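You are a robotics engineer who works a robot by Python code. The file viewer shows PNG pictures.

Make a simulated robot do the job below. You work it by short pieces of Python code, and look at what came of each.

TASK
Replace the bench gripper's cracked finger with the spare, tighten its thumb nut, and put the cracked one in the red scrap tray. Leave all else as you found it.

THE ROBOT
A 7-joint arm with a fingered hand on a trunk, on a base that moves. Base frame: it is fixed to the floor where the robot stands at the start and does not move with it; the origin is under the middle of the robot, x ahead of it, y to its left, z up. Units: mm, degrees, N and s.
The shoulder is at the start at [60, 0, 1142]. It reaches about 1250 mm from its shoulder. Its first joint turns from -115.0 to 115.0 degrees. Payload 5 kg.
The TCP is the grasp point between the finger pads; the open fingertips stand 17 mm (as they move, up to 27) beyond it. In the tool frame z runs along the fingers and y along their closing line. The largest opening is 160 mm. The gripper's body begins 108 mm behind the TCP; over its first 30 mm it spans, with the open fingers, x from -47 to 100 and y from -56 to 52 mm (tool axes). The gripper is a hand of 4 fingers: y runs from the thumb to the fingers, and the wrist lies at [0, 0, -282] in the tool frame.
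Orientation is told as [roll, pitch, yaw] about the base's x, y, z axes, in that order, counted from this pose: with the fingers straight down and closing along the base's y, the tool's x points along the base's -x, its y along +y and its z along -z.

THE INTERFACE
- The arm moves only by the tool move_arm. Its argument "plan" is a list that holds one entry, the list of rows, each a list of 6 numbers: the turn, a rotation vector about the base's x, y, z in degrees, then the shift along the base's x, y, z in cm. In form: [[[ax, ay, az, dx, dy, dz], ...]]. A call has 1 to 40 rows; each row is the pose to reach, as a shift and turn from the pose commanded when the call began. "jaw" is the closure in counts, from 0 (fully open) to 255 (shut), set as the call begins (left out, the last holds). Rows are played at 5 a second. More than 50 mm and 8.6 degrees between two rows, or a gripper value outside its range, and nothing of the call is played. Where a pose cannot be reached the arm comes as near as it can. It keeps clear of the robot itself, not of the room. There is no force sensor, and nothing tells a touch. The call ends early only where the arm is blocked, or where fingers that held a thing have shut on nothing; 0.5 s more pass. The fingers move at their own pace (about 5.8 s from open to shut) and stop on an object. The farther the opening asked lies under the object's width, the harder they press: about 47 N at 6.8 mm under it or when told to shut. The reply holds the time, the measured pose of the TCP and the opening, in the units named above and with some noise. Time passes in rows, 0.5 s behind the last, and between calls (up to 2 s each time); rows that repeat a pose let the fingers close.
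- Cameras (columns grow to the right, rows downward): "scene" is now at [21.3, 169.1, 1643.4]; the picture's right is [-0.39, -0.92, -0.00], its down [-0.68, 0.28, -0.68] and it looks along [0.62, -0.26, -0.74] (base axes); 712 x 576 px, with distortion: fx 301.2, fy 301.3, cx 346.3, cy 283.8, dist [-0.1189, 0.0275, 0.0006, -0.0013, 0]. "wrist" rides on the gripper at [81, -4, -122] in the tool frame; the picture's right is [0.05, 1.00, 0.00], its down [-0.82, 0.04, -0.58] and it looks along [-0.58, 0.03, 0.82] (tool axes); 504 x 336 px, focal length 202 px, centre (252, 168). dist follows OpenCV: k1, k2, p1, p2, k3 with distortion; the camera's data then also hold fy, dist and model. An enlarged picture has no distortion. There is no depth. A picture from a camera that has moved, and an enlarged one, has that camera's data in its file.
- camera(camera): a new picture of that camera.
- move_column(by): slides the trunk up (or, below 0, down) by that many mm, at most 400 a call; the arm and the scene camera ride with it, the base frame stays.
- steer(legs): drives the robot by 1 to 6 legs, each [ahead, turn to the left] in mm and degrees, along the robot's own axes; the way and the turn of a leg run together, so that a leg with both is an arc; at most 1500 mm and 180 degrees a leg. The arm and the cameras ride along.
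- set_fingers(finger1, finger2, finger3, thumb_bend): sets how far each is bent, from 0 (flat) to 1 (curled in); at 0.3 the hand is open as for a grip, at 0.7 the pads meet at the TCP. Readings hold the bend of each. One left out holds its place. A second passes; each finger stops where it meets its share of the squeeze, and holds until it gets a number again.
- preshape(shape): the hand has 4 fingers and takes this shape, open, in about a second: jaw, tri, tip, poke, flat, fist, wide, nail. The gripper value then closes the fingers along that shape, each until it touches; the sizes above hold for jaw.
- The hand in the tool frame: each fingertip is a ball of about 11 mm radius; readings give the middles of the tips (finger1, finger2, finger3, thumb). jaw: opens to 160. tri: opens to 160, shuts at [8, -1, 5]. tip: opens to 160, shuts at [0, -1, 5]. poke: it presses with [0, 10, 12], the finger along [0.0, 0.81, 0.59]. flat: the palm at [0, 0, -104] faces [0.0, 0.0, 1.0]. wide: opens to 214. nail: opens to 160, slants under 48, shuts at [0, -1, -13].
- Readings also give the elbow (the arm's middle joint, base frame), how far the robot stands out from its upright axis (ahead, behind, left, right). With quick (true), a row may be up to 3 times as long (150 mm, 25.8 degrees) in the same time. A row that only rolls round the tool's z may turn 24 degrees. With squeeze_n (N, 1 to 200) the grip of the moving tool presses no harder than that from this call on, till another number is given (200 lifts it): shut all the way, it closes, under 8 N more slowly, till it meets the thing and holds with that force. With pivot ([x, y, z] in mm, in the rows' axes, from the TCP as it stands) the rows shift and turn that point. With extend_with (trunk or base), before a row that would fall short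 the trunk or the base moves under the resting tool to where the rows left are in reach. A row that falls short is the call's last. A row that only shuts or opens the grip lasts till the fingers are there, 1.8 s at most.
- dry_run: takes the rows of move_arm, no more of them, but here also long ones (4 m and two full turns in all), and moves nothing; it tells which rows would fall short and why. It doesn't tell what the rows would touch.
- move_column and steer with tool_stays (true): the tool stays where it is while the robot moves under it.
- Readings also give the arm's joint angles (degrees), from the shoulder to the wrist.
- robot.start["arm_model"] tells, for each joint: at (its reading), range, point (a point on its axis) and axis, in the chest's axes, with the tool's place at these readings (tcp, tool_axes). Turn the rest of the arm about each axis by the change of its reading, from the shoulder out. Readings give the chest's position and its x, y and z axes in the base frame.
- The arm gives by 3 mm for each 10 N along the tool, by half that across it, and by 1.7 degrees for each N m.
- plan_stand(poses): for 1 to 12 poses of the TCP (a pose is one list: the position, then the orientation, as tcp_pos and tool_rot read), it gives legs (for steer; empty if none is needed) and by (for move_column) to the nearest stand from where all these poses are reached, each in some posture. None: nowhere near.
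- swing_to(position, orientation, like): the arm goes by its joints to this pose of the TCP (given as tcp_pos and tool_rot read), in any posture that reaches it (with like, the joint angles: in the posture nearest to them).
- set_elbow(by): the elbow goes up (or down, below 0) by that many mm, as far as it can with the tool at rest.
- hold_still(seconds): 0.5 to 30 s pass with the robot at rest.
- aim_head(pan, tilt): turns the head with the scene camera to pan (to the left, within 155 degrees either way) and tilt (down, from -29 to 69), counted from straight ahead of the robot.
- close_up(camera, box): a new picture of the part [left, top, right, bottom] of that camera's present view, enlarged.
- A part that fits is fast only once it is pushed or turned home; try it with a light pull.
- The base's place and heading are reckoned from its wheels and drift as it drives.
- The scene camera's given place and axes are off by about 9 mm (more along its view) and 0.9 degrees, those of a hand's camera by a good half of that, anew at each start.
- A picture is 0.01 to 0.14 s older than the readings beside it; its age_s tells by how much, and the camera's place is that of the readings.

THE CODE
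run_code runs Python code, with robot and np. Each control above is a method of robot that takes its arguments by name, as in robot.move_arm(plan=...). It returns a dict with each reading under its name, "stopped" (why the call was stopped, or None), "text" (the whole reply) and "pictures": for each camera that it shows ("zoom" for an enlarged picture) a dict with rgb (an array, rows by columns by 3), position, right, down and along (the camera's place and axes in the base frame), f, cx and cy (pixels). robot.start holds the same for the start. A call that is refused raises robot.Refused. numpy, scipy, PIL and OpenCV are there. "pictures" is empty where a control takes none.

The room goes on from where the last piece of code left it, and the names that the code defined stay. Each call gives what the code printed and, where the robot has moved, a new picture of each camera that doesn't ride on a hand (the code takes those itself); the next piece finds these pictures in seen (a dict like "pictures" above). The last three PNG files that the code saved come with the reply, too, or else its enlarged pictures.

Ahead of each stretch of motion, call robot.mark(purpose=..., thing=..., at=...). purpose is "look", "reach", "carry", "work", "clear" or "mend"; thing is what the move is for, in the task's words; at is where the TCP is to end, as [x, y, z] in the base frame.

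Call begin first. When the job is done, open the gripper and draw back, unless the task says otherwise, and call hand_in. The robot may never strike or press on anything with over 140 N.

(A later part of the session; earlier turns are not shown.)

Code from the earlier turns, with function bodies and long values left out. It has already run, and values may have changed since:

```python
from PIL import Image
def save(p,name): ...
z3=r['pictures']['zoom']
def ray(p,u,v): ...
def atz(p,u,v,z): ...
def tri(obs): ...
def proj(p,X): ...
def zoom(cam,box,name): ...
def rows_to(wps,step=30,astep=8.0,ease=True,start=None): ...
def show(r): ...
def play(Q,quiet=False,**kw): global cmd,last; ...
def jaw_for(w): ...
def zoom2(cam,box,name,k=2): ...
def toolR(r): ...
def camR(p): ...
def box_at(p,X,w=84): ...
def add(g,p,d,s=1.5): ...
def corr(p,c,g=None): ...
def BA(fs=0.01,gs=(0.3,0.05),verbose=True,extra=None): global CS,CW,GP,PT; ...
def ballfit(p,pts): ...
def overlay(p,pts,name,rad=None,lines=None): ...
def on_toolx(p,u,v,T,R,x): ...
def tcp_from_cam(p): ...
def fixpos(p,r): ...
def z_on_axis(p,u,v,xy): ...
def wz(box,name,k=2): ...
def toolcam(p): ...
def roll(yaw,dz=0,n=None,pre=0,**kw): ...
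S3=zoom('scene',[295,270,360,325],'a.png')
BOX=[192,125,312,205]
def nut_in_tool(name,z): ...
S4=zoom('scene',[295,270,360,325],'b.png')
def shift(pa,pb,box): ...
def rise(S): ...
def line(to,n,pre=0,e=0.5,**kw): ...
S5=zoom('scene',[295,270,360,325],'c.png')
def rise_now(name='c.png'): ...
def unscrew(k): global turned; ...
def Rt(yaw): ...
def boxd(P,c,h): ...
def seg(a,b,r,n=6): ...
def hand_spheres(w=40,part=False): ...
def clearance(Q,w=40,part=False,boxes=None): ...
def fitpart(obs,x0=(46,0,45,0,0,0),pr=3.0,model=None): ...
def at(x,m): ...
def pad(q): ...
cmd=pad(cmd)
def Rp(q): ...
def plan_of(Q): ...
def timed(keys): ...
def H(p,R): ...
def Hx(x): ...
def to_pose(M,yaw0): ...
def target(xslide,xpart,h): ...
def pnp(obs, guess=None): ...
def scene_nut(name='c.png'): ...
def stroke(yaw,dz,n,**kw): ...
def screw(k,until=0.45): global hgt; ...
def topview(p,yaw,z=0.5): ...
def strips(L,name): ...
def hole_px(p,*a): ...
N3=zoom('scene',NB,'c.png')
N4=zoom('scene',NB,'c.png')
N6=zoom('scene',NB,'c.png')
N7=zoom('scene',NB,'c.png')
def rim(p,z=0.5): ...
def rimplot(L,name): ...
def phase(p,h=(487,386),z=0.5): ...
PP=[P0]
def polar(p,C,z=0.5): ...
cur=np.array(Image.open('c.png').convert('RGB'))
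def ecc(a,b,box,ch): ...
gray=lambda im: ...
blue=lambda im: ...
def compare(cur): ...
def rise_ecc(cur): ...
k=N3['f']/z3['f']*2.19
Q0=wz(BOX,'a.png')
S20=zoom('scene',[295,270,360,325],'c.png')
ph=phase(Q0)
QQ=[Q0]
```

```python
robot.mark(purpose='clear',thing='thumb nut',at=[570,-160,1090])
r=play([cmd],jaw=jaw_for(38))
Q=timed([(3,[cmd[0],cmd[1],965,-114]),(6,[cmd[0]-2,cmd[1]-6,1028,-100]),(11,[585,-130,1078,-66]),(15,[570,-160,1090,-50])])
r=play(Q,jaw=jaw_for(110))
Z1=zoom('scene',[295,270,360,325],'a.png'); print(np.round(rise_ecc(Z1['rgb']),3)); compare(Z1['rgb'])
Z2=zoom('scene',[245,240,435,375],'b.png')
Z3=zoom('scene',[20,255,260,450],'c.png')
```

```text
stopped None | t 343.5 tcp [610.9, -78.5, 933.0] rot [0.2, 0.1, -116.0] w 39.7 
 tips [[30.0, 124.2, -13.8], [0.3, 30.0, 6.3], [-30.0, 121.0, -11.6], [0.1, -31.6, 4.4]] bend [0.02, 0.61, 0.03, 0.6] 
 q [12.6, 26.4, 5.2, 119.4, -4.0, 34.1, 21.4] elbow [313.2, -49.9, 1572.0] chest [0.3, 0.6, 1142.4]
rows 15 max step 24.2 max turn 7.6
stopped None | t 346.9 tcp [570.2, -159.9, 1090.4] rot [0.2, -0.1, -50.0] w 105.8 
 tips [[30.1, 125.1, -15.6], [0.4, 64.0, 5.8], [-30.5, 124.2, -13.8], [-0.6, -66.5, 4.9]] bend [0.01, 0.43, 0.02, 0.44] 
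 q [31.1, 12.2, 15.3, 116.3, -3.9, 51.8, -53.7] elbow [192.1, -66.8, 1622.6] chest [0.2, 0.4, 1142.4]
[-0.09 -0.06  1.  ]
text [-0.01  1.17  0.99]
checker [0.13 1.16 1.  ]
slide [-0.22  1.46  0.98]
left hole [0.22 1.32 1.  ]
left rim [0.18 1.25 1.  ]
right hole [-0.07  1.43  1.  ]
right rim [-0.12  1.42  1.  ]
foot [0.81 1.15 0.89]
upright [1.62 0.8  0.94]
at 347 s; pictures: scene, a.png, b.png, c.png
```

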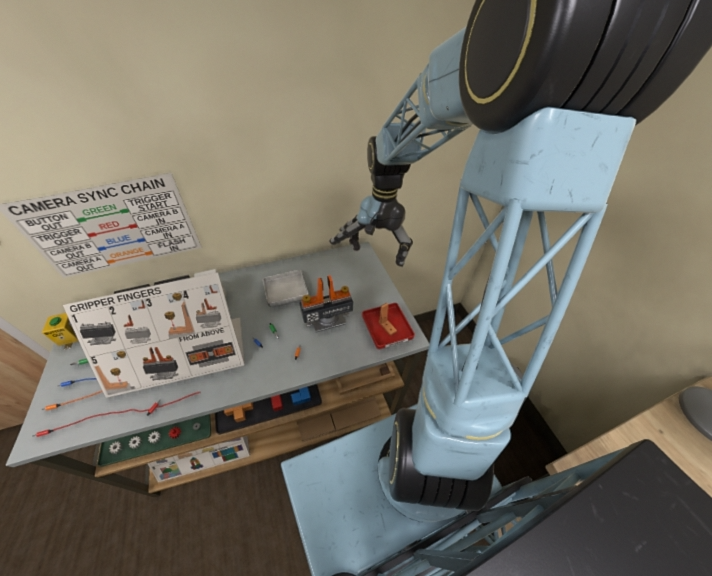

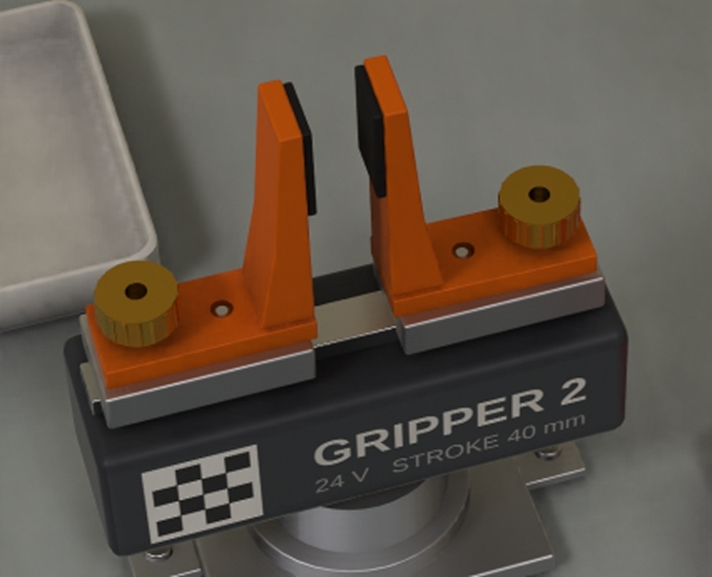

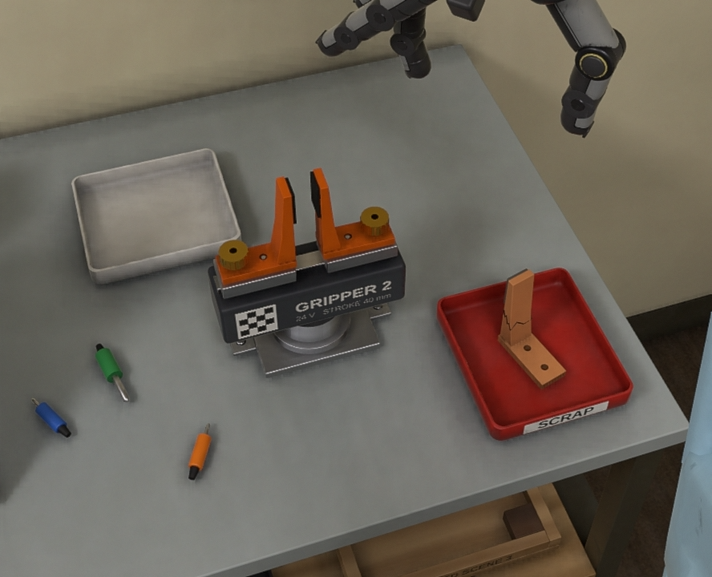

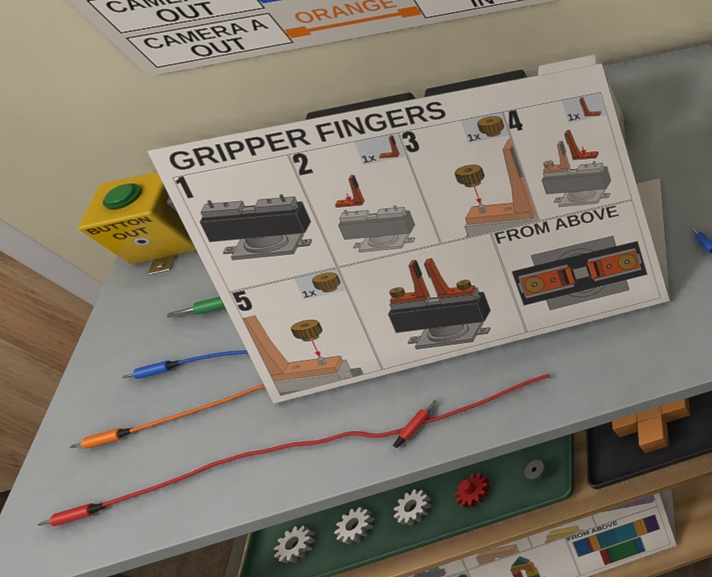

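Request:
hand_in()

```text
Handed in.
```

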